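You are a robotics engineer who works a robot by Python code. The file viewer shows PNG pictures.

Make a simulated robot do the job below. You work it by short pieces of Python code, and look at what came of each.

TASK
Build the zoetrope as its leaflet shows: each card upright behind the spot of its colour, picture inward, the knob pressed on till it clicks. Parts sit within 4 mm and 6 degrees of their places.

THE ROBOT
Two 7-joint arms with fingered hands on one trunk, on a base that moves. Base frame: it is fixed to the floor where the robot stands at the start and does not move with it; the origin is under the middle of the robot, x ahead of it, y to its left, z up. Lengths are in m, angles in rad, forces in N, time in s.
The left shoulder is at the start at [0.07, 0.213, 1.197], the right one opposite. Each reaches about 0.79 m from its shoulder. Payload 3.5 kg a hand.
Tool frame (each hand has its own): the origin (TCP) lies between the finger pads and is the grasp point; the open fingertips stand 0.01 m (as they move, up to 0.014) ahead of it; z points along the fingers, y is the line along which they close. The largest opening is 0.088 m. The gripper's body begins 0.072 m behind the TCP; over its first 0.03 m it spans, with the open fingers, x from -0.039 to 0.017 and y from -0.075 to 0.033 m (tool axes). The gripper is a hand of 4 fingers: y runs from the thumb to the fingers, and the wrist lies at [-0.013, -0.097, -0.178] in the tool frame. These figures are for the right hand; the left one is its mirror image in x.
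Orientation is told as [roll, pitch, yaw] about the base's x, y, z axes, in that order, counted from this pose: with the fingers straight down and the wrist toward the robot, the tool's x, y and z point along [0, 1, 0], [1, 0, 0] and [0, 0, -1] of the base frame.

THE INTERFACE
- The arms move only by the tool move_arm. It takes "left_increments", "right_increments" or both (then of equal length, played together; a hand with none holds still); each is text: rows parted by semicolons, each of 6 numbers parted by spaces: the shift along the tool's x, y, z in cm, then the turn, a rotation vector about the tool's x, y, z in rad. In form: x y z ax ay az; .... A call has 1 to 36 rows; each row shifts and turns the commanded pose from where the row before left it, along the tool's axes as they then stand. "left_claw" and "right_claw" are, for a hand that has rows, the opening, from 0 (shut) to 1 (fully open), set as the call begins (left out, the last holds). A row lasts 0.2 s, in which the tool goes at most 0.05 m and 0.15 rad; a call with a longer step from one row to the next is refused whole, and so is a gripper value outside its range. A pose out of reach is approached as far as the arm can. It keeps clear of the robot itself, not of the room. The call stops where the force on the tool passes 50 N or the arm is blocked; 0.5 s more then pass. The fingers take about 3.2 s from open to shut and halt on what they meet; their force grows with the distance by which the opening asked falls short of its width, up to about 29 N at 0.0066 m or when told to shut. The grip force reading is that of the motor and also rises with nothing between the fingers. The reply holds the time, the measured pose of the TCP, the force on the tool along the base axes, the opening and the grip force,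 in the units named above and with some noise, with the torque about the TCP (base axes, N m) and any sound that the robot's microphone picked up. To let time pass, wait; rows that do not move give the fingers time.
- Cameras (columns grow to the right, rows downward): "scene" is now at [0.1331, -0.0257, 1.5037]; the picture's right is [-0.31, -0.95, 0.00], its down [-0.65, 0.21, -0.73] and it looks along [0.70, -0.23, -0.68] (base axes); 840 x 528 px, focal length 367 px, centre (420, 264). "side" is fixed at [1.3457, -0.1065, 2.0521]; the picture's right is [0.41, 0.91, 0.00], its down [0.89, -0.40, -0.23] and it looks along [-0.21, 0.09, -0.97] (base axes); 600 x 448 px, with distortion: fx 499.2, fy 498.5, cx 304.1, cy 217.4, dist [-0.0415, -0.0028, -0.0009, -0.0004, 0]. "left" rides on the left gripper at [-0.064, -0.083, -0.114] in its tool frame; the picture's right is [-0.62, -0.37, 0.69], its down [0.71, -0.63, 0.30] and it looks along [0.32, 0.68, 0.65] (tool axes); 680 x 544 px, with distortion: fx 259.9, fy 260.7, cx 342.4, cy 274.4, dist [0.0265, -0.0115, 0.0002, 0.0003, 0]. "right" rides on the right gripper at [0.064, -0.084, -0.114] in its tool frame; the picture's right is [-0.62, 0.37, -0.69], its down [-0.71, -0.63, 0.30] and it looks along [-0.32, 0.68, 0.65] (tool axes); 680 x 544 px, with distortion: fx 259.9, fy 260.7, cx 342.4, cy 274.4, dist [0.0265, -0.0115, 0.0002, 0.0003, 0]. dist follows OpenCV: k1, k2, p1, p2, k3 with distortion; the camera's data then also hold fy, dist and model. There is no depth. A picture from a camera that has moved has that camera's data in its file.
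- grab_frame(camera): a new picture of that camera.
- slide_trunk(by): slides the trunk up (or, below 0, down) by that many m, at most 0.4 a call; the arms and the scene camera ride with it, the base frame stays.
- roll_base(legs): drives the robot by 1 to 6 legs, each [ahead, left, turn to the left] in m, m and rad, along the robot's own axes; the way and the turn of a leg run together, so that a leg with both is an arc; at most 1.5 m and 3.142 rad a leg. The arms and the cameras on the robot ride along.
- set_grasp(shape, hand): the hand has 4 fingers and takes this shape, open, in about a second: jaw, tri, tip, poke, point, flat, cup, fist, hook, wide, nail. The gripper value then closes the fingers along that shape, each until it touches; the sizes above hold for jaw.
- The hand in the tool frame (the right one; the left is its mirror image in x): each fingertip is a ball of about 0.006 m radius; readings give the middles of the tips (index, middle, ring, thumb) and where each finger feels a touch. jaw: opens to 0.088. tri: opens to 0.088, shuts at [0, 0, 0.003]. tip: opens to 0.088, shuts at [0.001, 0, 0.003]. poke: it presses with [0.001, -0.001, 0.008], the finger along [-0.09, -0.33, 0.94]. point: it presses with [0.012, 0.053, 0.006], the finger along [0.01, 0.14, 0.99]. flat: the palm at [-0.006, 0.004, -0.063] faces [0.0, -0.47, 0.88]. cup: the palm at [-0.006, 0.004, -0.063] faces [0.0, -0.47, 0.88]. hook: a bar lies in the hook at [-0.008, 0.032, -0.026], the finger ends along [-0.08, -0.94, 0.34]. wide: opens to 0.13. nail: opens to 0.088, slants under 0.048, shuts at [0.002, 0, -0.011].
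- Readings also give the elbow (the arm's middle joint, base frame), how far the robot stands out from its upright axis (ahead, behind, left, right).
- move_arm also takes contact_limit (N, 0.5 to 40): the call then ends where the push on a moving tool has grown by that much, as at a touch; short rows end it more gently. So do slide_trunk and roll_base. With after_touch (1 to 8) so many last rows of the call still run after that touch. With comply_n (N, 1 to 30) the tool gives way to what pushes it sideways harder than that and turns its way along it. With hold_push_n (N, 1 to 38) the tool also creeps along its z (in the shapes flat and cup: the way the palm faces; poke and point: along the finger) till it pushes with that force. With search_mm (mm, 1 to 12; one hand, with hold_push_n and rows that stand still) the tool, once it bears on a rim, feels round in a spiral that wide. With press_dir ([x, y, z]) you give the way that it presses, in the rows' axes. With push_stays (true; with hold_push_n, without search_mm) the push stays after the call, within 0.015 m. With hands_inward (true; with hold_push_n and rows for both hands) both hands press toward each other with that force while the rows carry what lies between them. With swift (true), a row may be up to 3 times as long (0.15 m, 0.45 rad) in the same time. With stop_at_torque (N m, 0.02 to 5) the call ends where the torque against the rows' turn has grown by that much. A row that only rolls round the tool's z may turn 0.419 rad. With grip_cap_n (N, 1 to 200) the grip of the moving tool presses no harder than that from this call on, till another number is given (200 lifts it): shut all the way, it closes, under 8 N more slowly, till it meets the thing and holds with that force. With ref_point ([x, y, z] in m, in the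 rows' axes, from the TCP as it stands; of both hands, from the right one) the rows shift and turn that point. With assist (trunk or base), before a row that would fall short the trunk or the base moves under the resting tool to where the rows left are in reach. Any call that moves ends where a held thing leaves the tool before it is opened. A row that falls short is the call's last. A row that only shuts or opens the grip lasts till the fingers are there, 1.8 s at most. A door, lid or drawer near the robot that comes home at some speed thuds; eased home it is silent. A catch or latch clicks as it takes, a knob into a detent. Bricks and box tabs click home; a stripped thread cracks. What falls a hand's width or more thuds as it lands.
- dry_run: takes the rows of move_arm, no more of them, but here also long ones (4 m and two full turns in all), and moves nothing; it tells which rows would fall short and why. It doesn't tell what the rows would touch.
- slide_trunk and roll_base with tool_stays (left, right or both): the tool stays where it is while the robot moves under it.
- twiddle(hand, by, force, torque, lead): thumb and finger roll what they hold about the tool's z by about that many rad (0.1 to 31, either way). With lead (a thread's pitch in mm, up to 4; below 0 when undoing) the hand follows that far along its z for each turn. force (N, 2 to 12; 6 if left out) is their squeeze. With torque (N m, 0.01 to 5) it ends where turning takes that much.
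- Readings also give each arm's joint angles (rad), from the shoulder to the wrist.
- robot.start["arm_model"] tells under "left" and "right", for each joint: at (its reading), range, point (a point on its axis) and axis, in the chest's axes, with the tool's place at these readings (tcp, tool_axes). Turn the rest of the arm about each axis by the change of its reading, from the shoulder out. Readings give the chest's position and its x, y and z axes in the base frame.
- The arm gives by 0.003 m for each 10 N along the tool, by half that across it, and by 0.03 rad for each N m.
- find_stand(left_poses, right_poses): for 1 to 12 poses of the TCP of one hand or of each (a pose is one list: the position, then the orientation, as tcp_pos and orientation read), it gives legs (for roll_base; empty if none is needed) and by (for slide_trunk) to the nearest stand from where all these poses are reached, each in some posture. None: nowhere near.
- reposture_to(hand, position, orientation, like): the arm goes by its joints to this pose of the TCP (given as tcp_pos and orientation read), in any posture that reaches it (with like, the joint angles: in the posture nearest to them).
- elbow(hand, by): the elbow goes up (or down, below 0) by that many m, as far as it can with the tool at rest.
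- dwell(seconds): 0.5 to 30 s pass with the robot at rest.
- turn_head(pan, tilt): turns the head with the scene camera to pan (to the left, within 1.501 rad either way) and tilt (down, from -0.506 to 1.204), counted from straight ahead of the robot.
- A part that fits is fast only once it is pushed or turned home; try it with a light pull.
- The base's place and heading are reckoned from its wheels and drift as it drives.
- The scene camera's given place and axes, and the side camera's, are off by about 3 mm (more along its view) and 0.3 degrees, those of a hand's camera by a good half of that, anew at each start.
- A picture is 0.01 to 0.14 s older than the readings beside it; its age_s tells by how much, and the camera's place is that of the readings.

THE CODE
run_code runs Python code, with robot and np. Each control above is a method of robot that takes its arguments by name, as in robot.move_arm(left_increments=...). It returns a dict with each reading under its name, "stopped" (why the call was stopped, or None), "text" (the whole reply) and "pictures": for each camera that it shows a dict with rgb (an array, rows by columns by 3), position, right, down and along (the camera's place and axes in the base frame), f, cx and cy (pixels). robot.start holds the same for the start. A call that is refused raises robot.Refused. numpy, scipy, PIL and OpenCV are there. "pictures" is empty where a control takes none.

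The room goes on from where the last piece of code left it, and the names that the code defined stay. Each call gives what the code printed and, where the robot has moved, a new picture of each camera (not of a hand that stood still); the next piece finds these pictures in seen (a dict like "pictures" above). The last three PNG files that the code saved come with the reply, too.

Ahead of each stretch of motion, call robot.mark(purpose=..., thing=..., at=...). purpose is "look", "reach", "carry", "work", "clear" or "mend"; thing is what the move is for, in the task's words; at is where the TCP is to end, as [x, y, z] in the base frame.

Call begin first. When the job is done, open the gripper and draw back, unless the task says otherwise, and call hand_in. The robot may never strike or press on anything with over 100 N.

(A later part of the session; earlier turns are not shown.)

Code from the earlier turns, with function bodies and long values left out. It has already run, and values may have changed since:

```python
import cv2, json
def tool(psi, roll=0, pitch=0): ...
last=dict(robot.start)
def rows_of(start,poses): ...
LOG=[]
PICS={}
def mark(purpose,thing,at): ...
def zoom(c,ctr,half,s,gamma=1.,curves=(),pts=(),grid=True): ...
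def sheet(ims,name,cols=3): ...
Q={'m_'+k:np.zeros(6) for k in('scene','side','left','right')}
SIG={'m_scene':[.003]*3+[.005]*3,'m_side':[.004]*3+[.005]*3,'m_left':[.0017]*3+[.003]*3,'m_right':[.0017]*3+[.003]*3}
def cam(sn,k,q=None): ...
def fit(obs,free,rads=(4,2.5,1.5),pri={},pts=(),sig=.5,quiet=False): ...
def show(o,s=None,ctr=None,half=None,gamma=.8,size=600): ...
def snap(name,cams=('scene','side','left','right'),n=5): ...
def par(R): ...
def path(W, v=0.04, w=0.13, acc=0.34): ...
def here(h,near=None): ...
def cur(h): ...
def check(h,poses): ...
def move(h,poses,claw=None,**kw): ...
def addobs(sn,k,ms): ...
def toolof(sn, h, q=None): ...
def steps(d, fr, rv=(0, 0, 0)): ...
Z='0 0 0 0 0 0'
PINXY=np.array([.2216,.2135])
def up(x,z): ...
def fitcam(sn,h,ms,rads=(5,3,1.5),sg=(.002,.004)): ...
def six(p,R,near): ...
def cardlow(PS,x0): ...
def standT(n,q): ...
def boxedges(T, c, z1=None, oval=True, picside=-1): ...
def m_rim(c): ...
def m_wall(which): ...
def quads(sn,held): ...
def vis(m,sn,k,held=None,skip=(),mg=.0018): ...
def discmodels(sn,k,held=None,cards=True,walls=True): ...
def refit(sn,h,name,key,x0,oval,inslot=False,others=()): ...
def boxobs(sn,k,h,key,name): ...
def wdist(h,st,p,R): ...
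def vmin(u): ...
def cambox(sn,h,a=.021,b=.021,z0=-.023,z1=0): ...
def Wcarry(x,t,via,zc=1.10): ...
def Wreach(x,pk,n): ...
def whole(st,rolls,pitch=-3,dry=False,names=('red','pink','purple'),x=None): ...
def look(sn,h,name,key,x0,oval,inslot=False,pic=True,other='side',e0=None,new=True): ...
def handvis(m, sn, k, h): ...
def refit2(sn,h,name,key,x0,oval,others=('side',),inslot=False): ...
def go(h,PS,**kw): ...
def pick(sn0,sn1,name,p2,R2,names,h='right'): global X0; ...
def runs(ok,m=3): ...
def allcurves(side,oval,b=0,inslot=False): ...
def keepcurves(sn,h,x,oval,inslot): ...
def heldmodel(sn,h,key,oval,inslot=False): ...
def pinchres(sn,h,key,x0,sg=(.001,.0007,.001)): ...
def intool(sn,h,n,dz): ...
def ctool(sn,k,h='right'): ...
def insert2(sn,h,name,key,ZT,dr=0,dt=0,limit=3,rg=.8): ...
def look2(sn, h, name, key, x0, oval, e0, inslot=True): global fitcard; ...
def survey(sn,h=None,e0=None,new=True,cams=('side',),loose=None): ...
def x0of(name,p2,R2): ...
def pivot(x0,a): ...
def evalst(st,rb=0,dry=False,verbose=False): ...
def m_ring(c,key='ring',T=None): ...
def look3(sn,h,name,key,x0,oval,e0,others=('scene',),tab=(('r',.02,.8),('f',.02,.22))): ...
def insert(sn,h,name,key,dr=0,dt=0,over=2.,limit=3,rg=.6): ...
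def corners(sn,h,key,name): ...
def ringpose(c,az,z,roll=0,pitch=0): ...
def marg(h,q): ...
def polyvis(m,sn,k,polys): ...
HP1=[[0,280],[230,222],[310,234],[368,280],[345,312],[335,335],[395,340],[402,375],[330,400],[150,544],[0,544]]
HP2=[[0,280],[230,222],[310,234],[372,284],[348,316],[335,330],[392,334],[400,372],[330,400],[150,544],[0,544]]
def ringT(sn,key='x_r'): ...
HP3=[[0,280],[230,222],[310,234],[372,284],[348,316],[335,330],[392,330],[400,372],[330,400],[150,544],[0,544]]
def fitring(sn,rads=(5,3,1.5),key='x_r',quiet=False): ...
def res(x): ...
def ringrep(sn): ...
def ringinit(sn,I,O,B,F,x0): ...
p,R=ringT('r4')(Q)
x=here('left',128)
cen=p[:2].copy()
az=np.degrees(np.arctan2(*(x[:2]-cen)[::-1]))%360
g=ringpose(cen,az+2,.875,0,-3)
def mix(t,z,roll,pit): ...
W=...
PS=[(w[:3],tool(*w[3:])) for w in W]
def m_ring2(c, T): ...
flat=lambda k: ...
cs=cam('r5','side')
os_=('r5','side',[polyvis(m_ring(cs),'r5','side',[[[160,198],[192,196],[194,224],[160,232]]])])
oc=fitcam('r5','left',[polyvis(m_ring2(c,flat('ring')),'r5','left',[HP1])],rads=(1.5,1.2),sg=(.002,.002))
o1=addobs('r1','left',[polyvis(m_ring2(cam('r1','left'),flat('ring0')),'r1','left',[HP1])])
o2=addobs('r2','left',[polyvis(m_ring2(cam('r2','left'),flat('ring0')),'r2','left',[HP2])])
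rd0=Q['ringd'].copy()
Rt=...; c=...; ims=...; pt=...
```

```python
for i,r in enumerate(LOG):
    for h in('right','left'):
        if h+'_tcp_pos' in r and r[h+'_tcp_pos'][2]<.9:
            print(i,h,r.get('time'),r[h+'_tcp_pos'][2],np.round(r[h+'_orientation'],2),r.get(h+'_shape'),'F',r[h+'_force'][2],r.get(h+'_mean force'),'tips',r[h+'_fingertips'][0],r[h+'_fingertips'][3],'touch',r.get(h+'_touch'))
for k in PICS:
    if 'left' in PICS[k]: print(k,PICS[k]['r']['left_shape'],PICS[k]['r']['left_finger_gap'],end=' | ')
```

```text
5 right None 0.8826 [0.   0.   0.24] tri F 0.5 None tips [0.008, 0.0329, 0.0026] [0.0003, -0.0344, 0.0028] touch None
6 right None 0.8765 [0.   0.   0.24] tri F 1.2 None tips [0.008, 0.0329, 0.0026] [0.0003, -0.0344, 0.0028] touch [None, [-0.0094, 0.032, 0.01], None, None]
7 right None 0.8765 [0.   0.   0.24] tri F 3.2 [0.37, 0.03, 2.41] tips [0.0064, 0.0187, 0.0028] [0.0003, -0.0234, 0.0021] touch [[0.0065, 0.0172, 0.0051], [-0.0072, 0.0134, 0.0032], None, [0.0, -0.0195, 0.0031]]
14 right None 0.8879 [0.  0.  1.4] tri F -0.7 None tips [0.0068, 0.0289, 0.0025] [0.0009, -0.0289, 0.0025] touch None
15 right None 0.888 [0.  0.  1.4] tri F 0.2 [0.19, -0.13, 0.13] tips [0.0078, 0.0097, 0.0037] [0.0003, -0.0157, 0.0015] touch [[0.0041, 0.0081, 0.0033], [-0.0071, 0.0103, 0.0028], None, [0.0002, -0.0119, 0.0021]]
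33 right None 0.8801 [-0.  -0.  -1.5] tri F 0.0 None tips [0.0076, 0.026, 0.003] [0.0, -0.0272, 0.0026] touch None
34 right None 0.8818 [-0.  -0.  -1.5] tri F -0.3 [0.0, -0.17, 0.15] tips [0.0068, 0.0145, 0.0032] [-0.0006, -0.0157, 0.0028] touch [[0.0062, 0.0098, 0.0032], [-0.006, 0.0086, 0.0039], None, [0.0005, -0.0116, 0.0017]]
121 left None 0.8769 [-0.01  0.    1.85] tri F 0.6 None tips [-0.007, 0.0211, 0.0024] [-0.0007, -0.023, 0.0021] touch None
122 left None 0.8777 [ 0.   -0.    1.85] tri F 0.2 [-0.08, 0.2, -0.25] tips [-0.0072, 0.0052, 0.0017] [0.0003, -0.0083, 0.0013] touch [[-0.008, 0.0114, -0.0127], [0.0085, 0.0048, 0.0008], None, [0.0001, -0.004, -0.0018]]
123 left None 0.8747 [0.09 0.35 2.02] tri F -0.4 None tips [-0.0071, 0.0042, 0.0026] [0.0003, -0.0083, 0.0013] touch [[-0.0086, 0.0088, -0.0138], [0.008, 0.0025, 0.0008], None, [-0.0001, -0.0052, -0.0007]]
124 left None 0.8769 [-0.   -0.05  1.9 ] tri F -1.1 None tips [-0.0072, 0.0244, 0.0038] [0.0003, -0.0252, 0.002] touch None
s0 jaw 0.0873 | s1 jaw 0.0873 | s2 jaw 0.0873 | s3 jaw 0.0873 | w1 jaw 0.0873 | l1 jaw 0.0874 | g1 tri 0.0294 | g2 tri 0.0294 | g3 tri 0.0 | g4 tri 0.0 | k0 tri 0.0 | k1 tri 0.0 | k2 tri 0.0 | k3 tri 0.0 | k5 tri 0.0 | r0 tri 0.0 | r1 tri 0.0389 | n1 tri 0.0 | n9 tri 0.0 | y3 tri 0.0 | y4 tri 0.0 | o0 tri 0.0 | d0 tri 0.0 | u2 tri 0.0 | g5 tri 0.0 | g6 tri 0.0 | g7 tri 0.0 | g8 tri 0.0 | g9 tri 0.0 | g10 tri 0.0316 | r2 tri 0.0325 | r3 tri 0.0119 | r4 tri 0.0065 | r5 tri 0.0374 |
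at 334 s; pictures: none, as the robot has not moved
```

```python
pt,Rt=toolof('r5','left');dn=Rt.T@[0,0,-1.];lat=np.array([-.0021,.0008,0])
L=[(dn*z*1e-3+lat*min(1,z/5),np.eye(3)) for z in(3,5.5,7,8.2,9.4,10.5,11.6,12.6)]
mark('mend','ring',cur('left')[0]-[0,0,.01])
go('left',rows_of((np.zeros(3),np.eye(3)),L),contact_limit=2)
snap('r6',('left','side'));print(last['left_fingertips'])
def flatfit(sn,e0,poly=HP1):
    Q['e_'+sn+'left']=np.array(e0,float).copy();c=cam(sn,'left')
    fitcam(sn,'left',[polyvis(m_ring(c),sn,'left',[poly])],rads=(3,2,1.5),sg=(.003,.002))
    oc=fitcam(sn,'left',[polyvis(m_ring2(c,flat('ring')),sn,'left',[poly])],rads=(1.5,1.2),sg=(.003,.002))
    pt,Rt=toolof(sn,'left');print('tool',pt,par(Rt),'r',np.hypot(*(pt-Q['ring'])[:2]),'ring in tool',Rt.T@(Q['ring']-pt),'TCP over top',pt[2]-Q['ring'][2])
    for nm,L in(('tips',last['left_fingertips']),('touch',last['left_touch'] or [])):
        print(nm,[(round(float(np.hypot(*y_[:2]))*1e3,1),round(float(y_[2])*1e3,1)) for y_ in[pt+Rt@np.array(t)-Q['ring'] for t in L if t is not None]])
    return oc
oc=flatfit('r6',Q['e_r5left']);sheet([show(oc,gamma=1.,size=800)],'a.png',1)
```

```text
t 335.6 stop stopped in row 5 (left hand): the force on the tool changed by as much as was asked; the commanded pose now lies on the row's line, as far along as the tool got at [  0.4788   0.1694   0.8718 122.6802   0.2861  -2.9794] F [-0.2201  0.46    0.5   ] mean None gap 0.0378 grip 0.1 
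  q [2.279, 0.136, 0.504, 2.093, 0.864, 0.335, 0.602] touch [None, None, None, [-0.003, -0.0274, 0.0092]] heard None
[[-0.0072, 0.0244, 0.0038], [0.0074, 0.0241, 0.0032], [0.0217, -0.0056, -0.0466], [0.0006, -0.0246, 0.0015]]
r6/left:100,0.10
e_r6left [ 0.0001 -0.      0.0019 -0.     -0.0009 -0.    ] +- [0.0003 0.0004 0.0005 0.0016 0.0013 0.002 ]
r6/left:205,0.10
e_r6left [ 0.0002 -0.0004  0.0023 -0.0003 -0.0017  0.    ] +- [0.0003 0.0003 0.0004 0.0014 0.0011 0.002 ]
tool [0.4791 0.1674 0.8728] [122.6828   0.1516  -2.9439] r 0.0787498066241285 ring in tool [0.0006 0.0787 0.0021] TCP over top -0.0019400697507390152
tips [(54.7, -4.5), (54.9, -3.9), (89.2, 44.4), (103.2, -4.7)]
touch [(105.7, -12.5)]
at 336 s; pictures: scene, left, side, a.png
```

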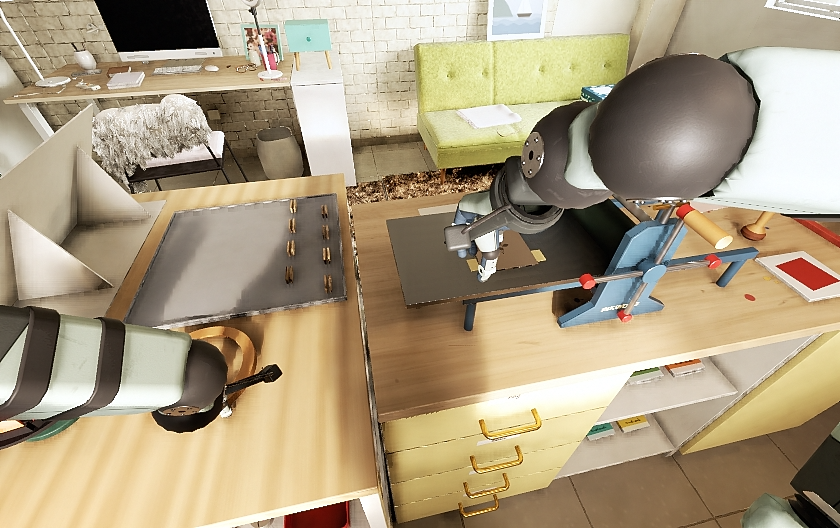

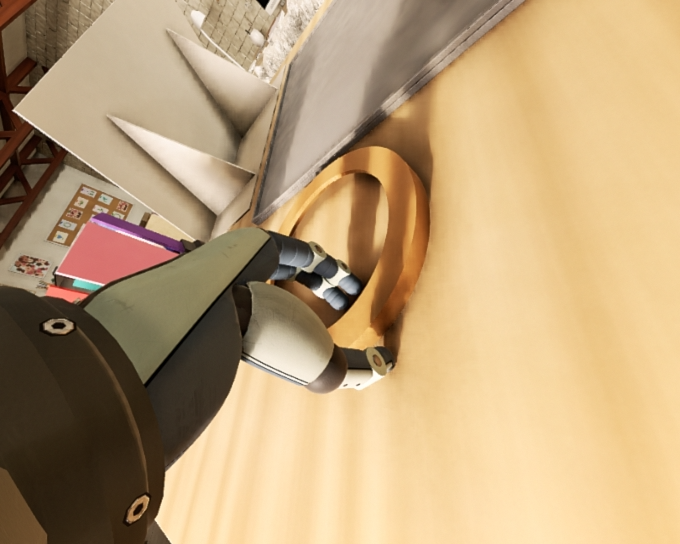

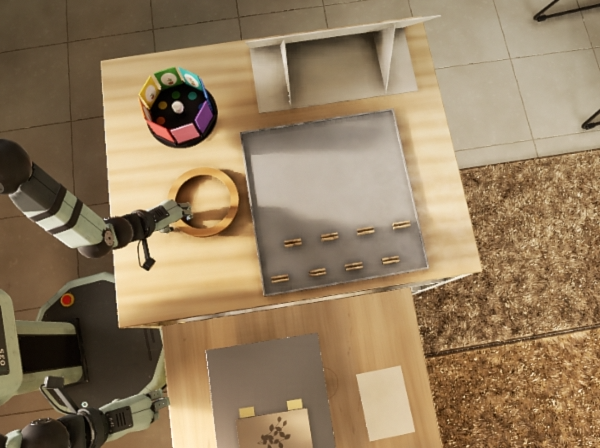

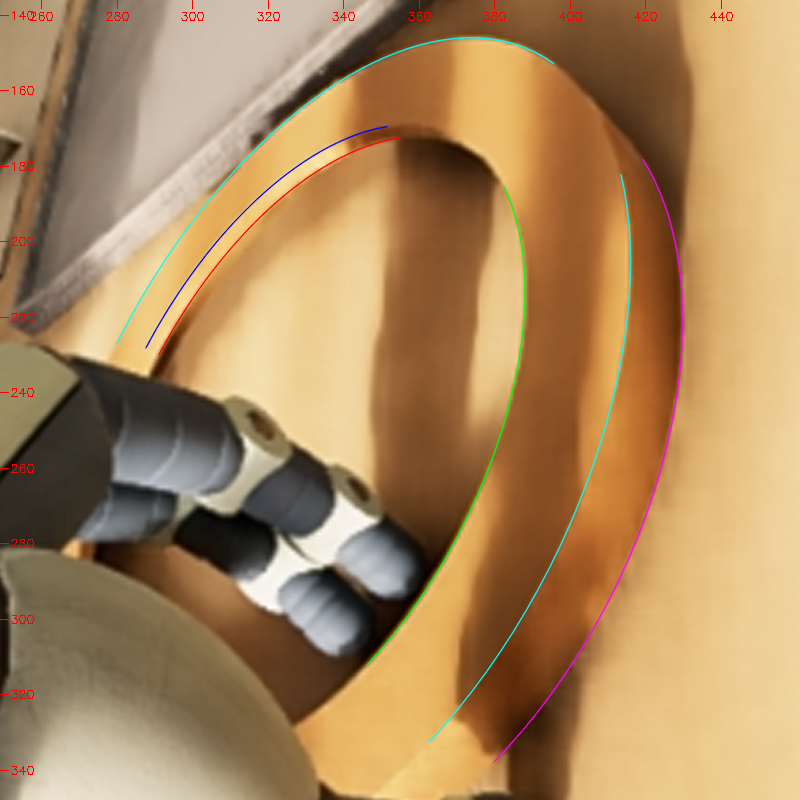

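```python
pt,Rt=toolof('r6','left');upv=Rt.T@[0,0,.0042]
mark('mend','ring',cur('left')[0]+[0,0,.0042])
go('left',steps(upv,[1,1],[-.012,0,0])+'; '+Z,claw=.29)
snap('r7',('left',));print(last['left_fingertips'])
oc=flatfit('r7',Q['e_r6left'],HP2)
```

```text
t 336.7 stop None at [  0.4792   0.168    0.8746 122.7331   0.1716  -3.4951] F [-0.4846 -0.1232 -0.5   ] mean None gap 0.0243 grip 0.1 
  q [2.292, 0.131, 0.506, 2.105, 0.873, 0.339, 0.616] touch None heard None
[[-0.007, 0.0182, 0.0041], [0.0075, 0.0193, 0.0025], [0.0217, -0.0056, -0.0466], [0.0008, -0.0191, 0.0032]]
r7/left:102,0.11
e_r7left [ 0.0005 -0.0019  0.0022 -0.0002 -0.0001  0.0001] +- [0.0003 0.0004 0.0005 0.0015 0.0014 0.002 ]
r7/left:201,0.10
e_r7left [ 0.0003 -0.0019  0.0022  0.0001 -0.0009  0.0001] +- [0.0003 0.0004 0.0004 0.0014 0.0012 0.002 ]
tool [0.479  0.1659 0.8768] [122.5341   0.1832  -3.6148] r 0.07999745456701671 ring in tool [-0.      0.0797  0.0072] TCP over top 0.0021212145332416554
tips [(62.0, -0.8), (61.0, 0.9), (91.1, 48.3), (98.9, -2.3)]
touch [(106.8, -8.8)]
at 337 s; pictures: scene, left, side
```

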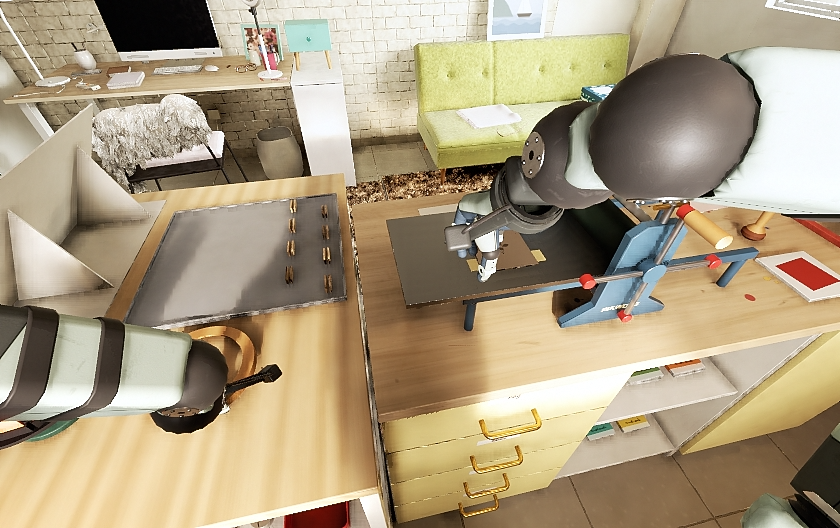

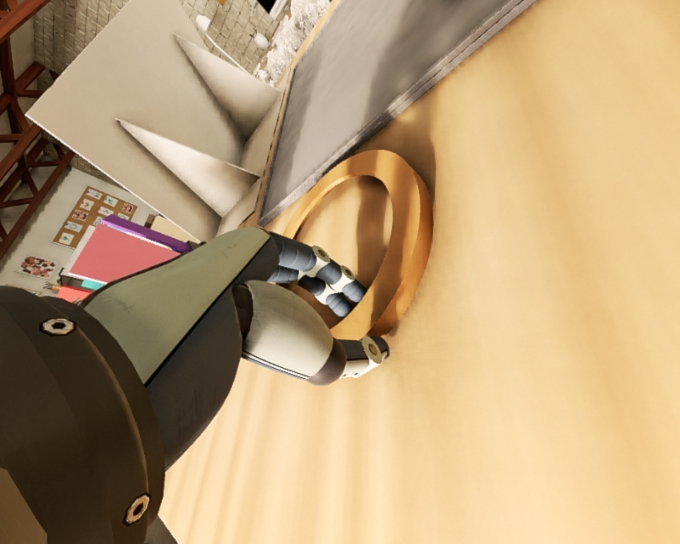

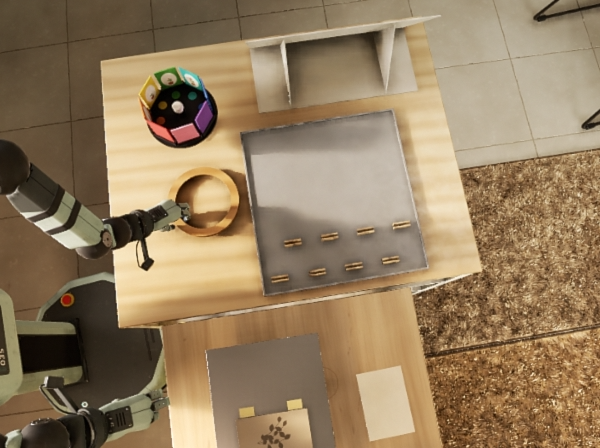

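```python
move('left','; '.join([Z]*3),claw=0,grip_cap_n=12)
snap('r8',('left','side'));print(last['left_fingertips'])
pt,Rt=toolof('r7','left');Q['x_r']=np.r_[Rt.T@(Q['ring']-pt),.063,-.003,0]
Q['e_r8left']=Q['e_r7left'].copy()
def fitring2(sn,key='x_r',rads=(4,2.5,1.5)):
    fitring(sn,rads=rads,quiet=True);c=cam(sn,'left');o=(sn,'left',[polyvis(m_ring2(c,ringT(sn,key)),sn,'left',[HP3])])
    fit([o],[key],rads=(1.5,1.2),pri={key:(Q[key].copy()*[1,1,1,1,1,0],np.array([.005,.005,.005,.1,.1,.001]))})
    p,R=ringT(sn,key)(Q);print('ring centre',p,'normal',R[:,2]);ringrep(sn);return o
o=fitring2('r8');sheet([show(o,gamma=1.,size=800),zoom(cam('r8','left'),(350,315),50,8,.9)],'a.png',2)
```

```text
t 338.4 stop None at [  0.4793   0.1678   0.8744 122.7366   0.2288  -3.4951] F [ 0.0246 -0.0969 -0.3   ] mean [-0.0945 -0.0343  0.07  ] gap 0.0127 grip 11.7 
  q [2.292, 0.131, 0.506, 2.105, 0.873, 0.339, 0.616] touch [[-0.0067, 0.0095, 0.0023], [0.0085, 0.009, 0.0024], None, [-0.0004, -0.0105, 0.0032]] heard None
[[-0.0071, 0.0118, 0.0037], [0.0068, 0.0125, 0.0029], [0.0216, -0.0061, -0.0506], [-0.0002, -0.0142, 0.0028]]
ring centre [0.438  0.234  0.8746] normal [-0.0013 -0.0013  1.    ]
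r8/left:202,0.11
x_r [-0.002   0.0793  0.0069  0.0624 -0.0033  0.    ] +- [0.0001 0.0003 0.0003 0.0017 0.0017 0.001 ]
ring centre [0.438  0.234  0.8747] normal [ 0.0002 -0.0002  1.    ]
tips [(np.float64(67.8), np.float64(-1.0)), (np.float64(67.5), np.float64(-0.1)), (np.float64(91.9), np.float64(52.2)), (np.float64(93.6), np.float64(-1.7))]
touch [(np.float64(70.2), np.float64(0.2)), (np.float64(71.3), np.float64(0.2)), (np.float64(89.9), np.float64(-1.9))]
lowest [0.4991 0.1703 0.8595] highest [0.3775 0.2983 0.8595] tips z [np.float64(0.8737), np.float64(0.8746), np.float64(0.9269), np.float64(0.873)]
at 338 s; pictures: scene, left, side, a.png
```

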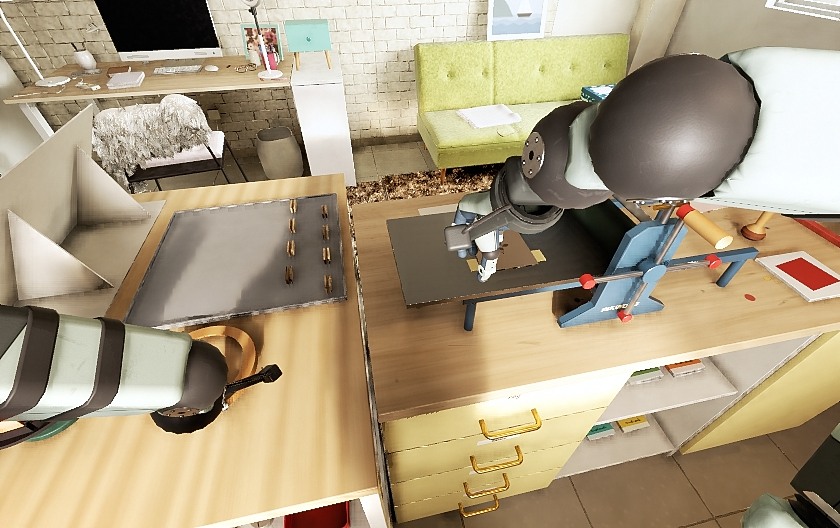

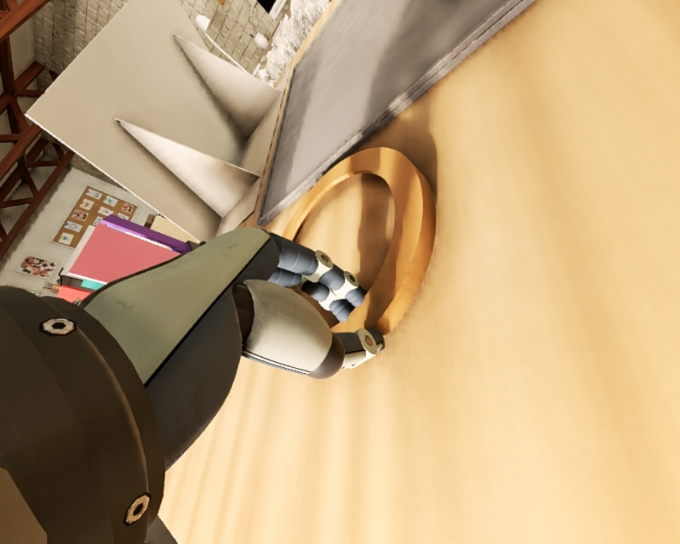

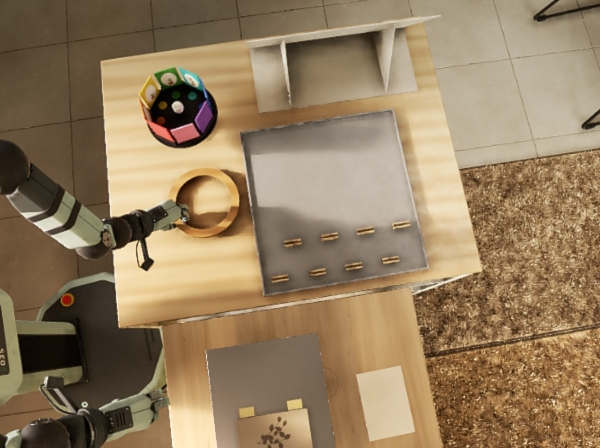

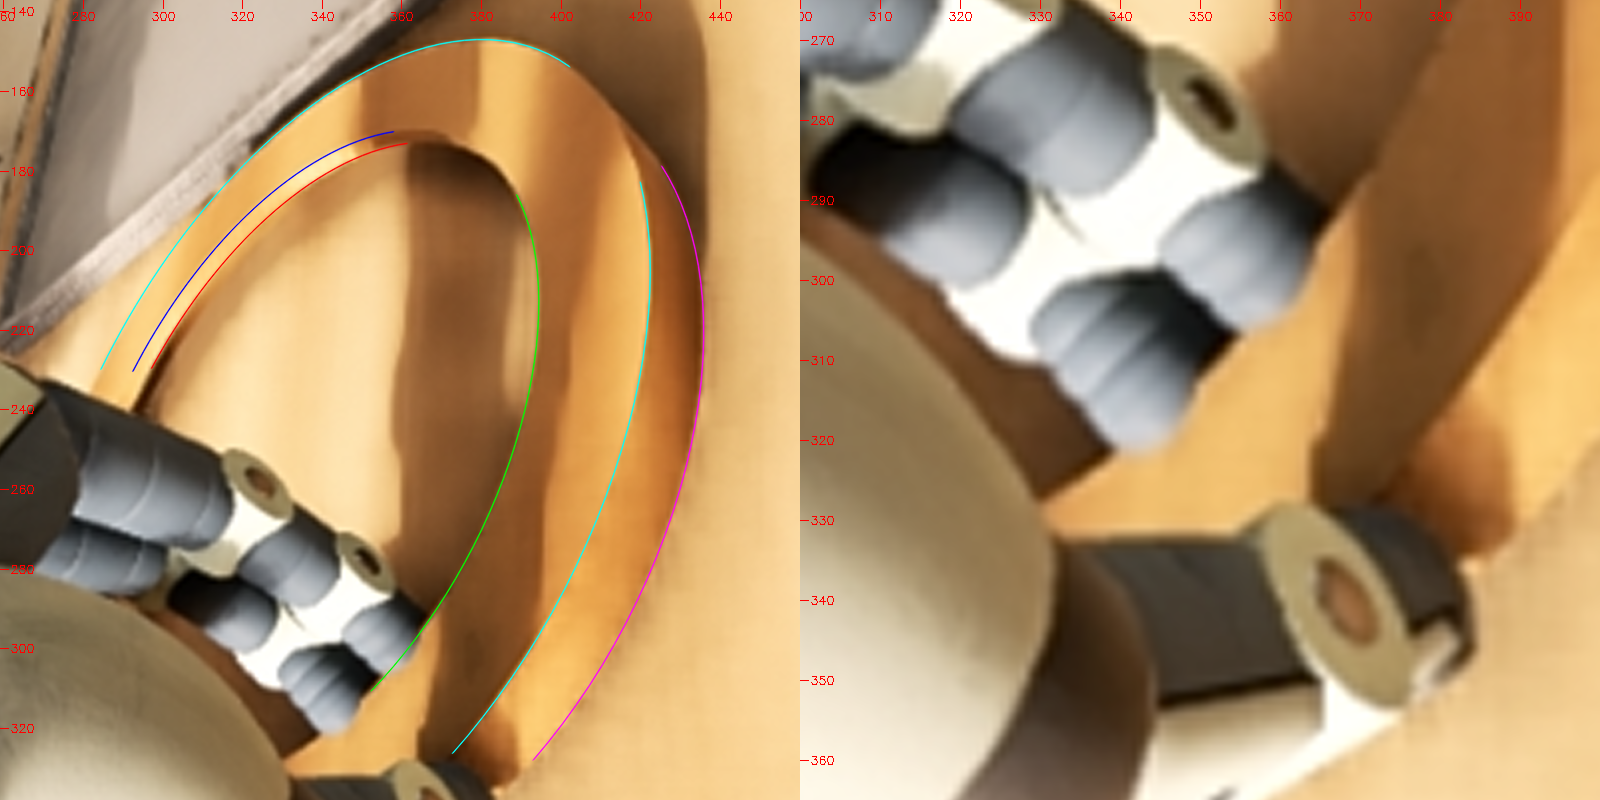

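```python
XR0=Q['x_r'].copy()
x=here('left',123);y=ringpose(PINXY,315,1.04,0,-3.5)
PS=path([x,up(x,1.06),up(y,1.07),y],v=.04,w=.1);check('left',PS)
p,R=cur('left');mark('carry','ring',np.r_[y[:2],1.014])
go('left',steps(R.T@[0,0,.03],[.5,1,1.2,.6]))
snap('r9',('left',));Q['e_r9left']=Q['e_r7left'].copy();o=fitring2('r9');print(last['left_fingertips'])
snap('r9b',('left',));Q['e_r9bleft']=Q['e_r7left'].copy();o=fitring2('r9b')
sheet([show(o,gamma=1.,size=800),zoom(cam('r9b','left'),(350,315),50,8,.9)],'a.png',2)
```

```text
rows 11 err 0.0001 margin 0.13 wd 0.378 leaflet [0.538 0.435 0.375 0.271 0.271] q [ 2.8   0.58  0.23  1.9   0.91 -0.03  0.  ] elbow [ 0.335 -0.165  1.347]
every row is in reach
t 339.5 stop None at [  0.4809   0.1684   0.9059 122.7331   0.1716  -3.4951] F [ 0.6784  0.1724 -0.4   ] mean None gap 0.0133 grip 12.0 
  q [2.381, 0.152, 0.527, 2.126, 0.88, 0.265, 0.586] touch [[-0.0067, 0.0094, 0.003], [0.0081, 0.0095, 0.0026], None, [-0.0007, -0.0103, 0.0026]] heard None
ring centre [0.4373 0.2333 0.9026] normal [-0.0163  0.0169  0.9997]
r9/left:196,0.10
x_r [-0.0009  0.0794  0.0088  0.0865 -0.0076  0.    ] +- [0.0001 0.0004 0.0003 0.0017 0.0017 0.001 ]
ring centre [0.4373 0.2332 0.9027] normal [-0.0161  0.0177  0.9997]
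tips [(np.float64(67.5), np.float64(-0.5)), (np.float64(66.9), np.float64(0.6)), (np.float64(90.7), np.float64(56.0)), (np.float64(93.8), np.float64(-2.1))]
touch [(np.float64(70.5), np.float64(-0.3)), (np.float64(70.7), np.float64(0.2)), (np.float64(89.9), np.float64(-1.5))]
lowest [0.3781 0.2981 0.8854] highest [0.4966 0.1673 0.8896] tips z [np.float64(0.9038), np.float64(0.9048), np.float64(0.9607), np.float64(0.9028)]
[[-0.007, 0.0124, 0.0035], [0.0078, 0.0133, 0.0026], [0.0206, -0.0037, -0.0544], [-0.0002, -0.0142, 0.0028]]
ring centre [0.4373 0.2333 0.9026] normal [-0.0165  0.0175  0.9997]
r9b/left:196,0.11
x_r [-0.0009  0.0794  0.0089  0.0865 -0.0075  0.    ] +- [0.0001 0.0004 0.0003 0.0017 0.0017 0.001 ]
ring centre [0.4373 0.2332 0.9027] normal [-0.0161  0.0177  0.9997]
tips [(np.float64(67.5), np.float64(-0.5)), (np.float64(67.0), np.float64(0.6)), (np.float64(90.7), np.float64(56.0)), (np.float64(93.8), np.float64(-2.1))]
touch [(np.float64(70.5), np.float64(-0.3)), (np.float64(70.8), np.float64(0.3)), (np.float64(89.9), np.float64(-1.5))]
lowest [0.378  0.2981 0.8854] highest [0.4966 0.1673 0.8896] tips z [np.float64(0.9038), np.float64(0.9048), np.float64(0.9607), np.float64(0.9028)]
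at 340 s; pictures: scene, left, side, a.png
```

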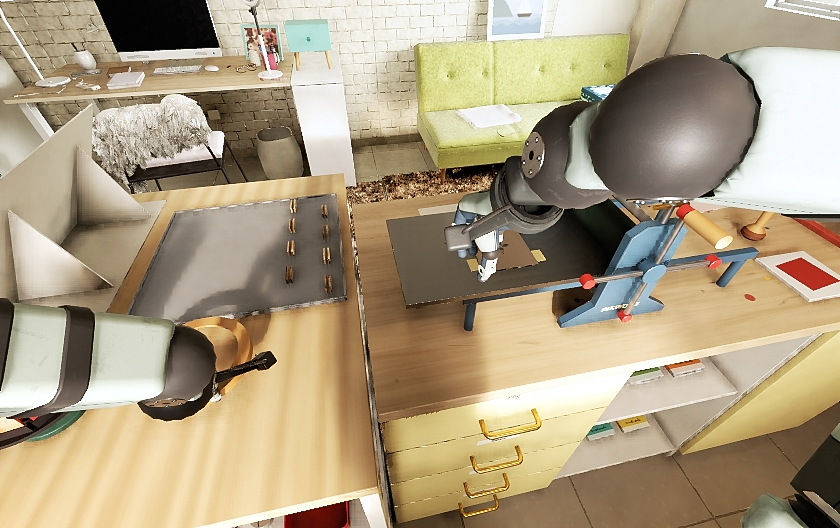

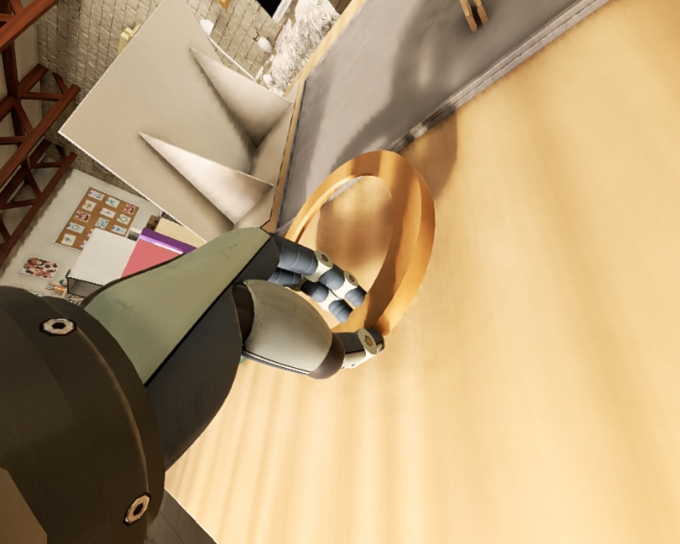

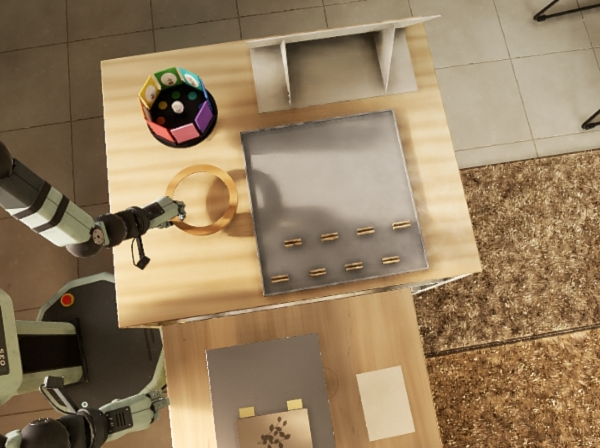

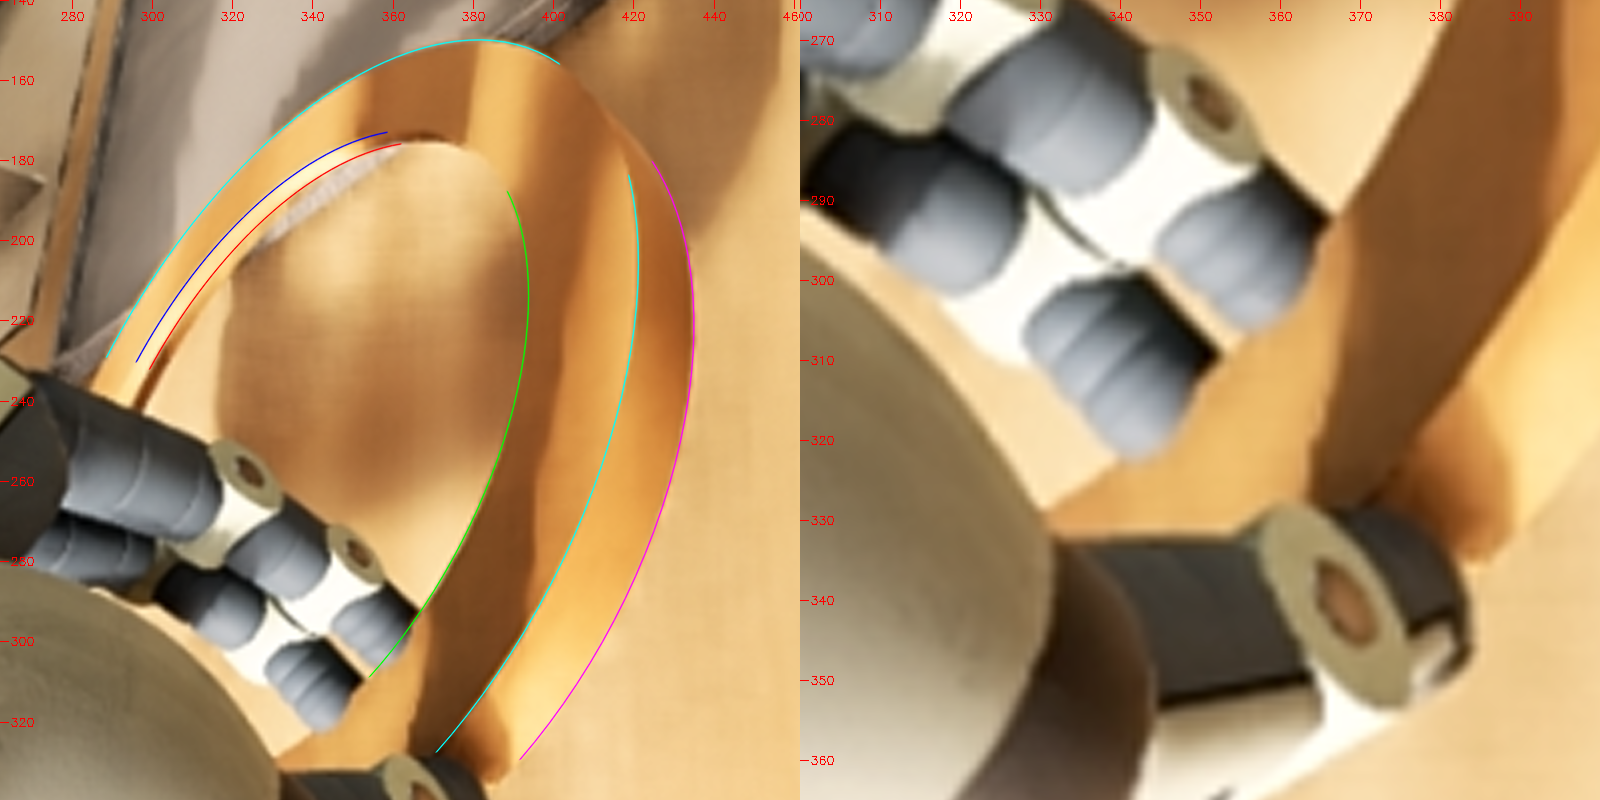

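```python
def ringtarget(cen,psi,xr):
    Rr=tool(psi);Rt=Rr@cv2.Rodrigues(xr[3:])[0].T;return six(np.array(cen)-Rt@xr[:3],Rt,psi)
XR=Q['x_r'].copy();x=here('left',123)
for psi in(125,135,145):
    y=ringtarget([*PINXY,1.038],psi,XR);print(y)
    PS=path([x,np.r_[x[:2],1.068,x[3],y[4:]],up(y,1.064),y],v=.035,w=.1);check('left',PS)
y=ringtarget([*PINXY,1.038],135,XR);PS=path([x,np.r_[x[:2],1.068,x[3],y[4:]],up(y,1.064),y],v=.035,w=.1)
for p_,R_ in PS:
    c_=p_+R_@XR[:3];print(np.round(p_,3),'gap to cards %.3f'%(np.hypot(*(c_[:2]-PINXY))-.0883-.081),'over tops %.3f'%(c_[2]-.015-1.0095))
```

```text
[  0.2667   0.1476   1.04   125.0188   0.4292  -4.9575]
rows 12 err 0.0000 margin 0.05 wd 0.367 leaflet [0.558 0.445 0.386 0.276 0.276] q [ 2.9   0.71  0.16  1.96  0.83  0.03 -0.23] elbow [ 0.307 -0.197  1.335]
every row is in reach
[  0.2775   0.1564   1.04   135.0188   0.4292  -4.9575]
rows 12 err 0.0002 margin 0.13 wd 0.372 leaflet [0.557 0.439 0.38  0.272 0.272] q [2.8  0.58 0.23 1.93 0.91 0.   0.02] elbow [ 0.337 -0.166  1.348]
every row is in reach
[  0.2866   0.167    1.04   145.0188   0.4292  -4.9575]
rows 12 err 0.0002 margin 0.19 wd 0.385 leaflet [0.557 0.431 0.37  0.267 0.267] q [ 2.71  0.45  0.27  1.86  0.99 -0.07  0.23] elbow [ 0.367 -0.134  1.353]
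every row is in reach
[0.481 0.168 0.917] gap to cards 0.049 over tops -0.111
[0.48  0.168 0.939] gap to cards 0.047 over tops -0.089
[0.476 0.168 0.971] gap to cards 0.043 over tops -0.056
[0.467 0.168 1.003] gap to cards 0.034 over tops -0.025
[0.453 0.167 1.031] gap to cards 0.018 over tops 0.004
[0.429 0.165 1.054] gap to cards -0.007 over tops 0.027
[0.399 0.164 1.065] gap to cards -0.039 over tops 0.038
[0.367 0.162 1.066] gap to cards -0.074 over tops 0.039
[0.334 0.16  1.064] gap to cards -0.109 over tops 0.037
[0.302 0.158 1.058] gap to cards -0.143 over tops 0.032
[0.282 0.157 1.049] gap to cards -0.164 over tops 0.023
[0.277 0.156 1.04 ] gap to cards -0.169 over tops 0.014
at 340 s; pictures: scene, side
```

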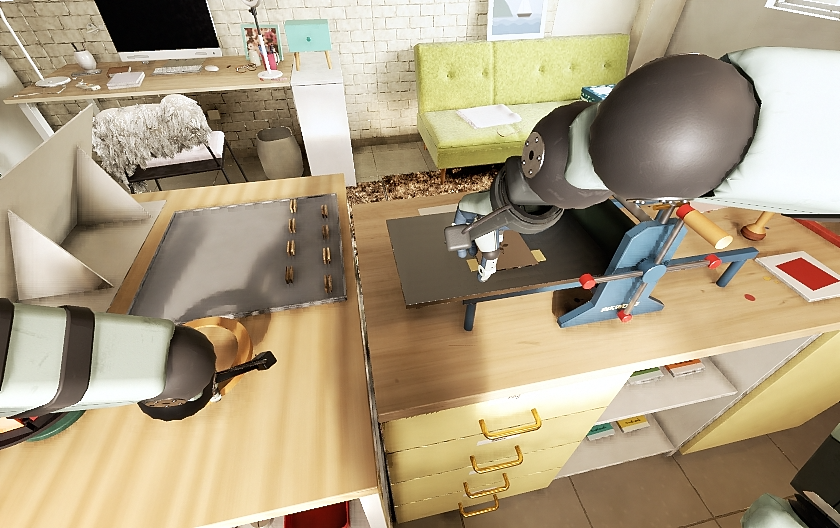

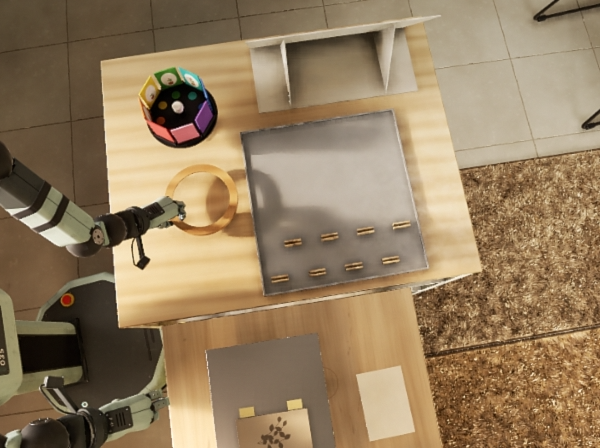

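```python
y=ringtarget([*PINXY,1.040],143,XR)
PS=path([x,np.r_[x[:2],1.055,x[3]+2,y[4:]],np.r_[.40,.166,1.078,132,y[4:]],up(y,1.064),y],v=.035,w=.1)
for p_,R_ in PS:
    c_=p_+R_@XR[:3];g_=np.hypot(*(c_[:2]-PINXY))-.0883-.081;o_=c_[2]-.015-1.0095;print(np.round(p_,3),'gap %.3f over %.3f'%(g_,o_));assert max(g_,o_)>.0145
go('left',PS)
snap('r10',('left','side','scene'));o=fitring2('r10')
sheet([show(('r10','left',o[2]+discmodels('r10','left')),gamma=.8,size=900),show(('r10','side',[m_ring(cam('r10','side'),T=ringT('r10'))]),gamma=.8,size=900)],'a.png',2)
```

```text
[0.481 0.168 0.917] gap 0.049 over -0.111
[0.48  0.168 0.941] gap 0.048 over -0.088
[0.478 0.168 0.974] gap 0.045 over -0.053
[0.474 0.168 1.008] gap 0.039 over -0.019
[0.464 0.168 1.041] gap 0.028 over 0.014
[0.443 0.167 1.066] gap 0.004 over 0.039
[0.41  0.166 1.072] gap -0.033 over 0.046
[0.376 0.166 1.074] gap -0.070 over 0.047
[0.342 0.165 1.071] gap -0.107 over 0.044
[0.309 0.165 1.064] gap -0.143 over 0.038
[0.289 0.165 1.053] gap -0.165 over 0.026
[0.285 0.165 1.042] gap -0.169 over 0.016
t 342.3 stop None at [  0.2816   0.1627   1.039  143.3912   0.4564  -5.2714] F [-0.2891 -0.4862  0.1   ] mean None gap 0.0133 grip 11.8 
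  q [2.744, 0.475, 0.246, 1.895, 0.969, -0.044, 0.206] touch [[-0.0069, 0.0087, 0.0027], [0.0078, 0.0091, 0.0033], None, [0.0005, -0.0106, 0.0038]] heard None
ring centre [0.2186 0.2105 1.0369] normal [-0.0007 -0.0016  1.    ]
r10/left:203,0.10
x_r [-0.0008  0.0794  0.0093  0.0931 -0.0093  0.    ] +- [0.0001 0.0004 0.0003 0.0017 0.0017 0.001 ]
ring centre [0.2186 0.2106 1.0369] normal [-0.0006 -0.0018  1.    ]
tips [(np.float64(67.6), np.float64(-0.5)), (np.float64(67.0), np.float64(0.6)), (np.float64(91.1), np.float64(55.9)), (np.float64(94.6), np.float64(-1.7))]
touch [(np.float64(71.3), np.float64(-0.1)), (np.float64(71.1), np.float64(-0.5)), (np.float64(90.2), np.float64(-2.9))]
lowest [0.1932 0.126  1.0215] highest [0.2448 0.2949 1.0219] tips z [np.float64(1.0364), np.float64(1.0374), np.float64(1.0927), np.float64(1.0352)]
at 342 s; pictures: scene, left, side, a.png
```

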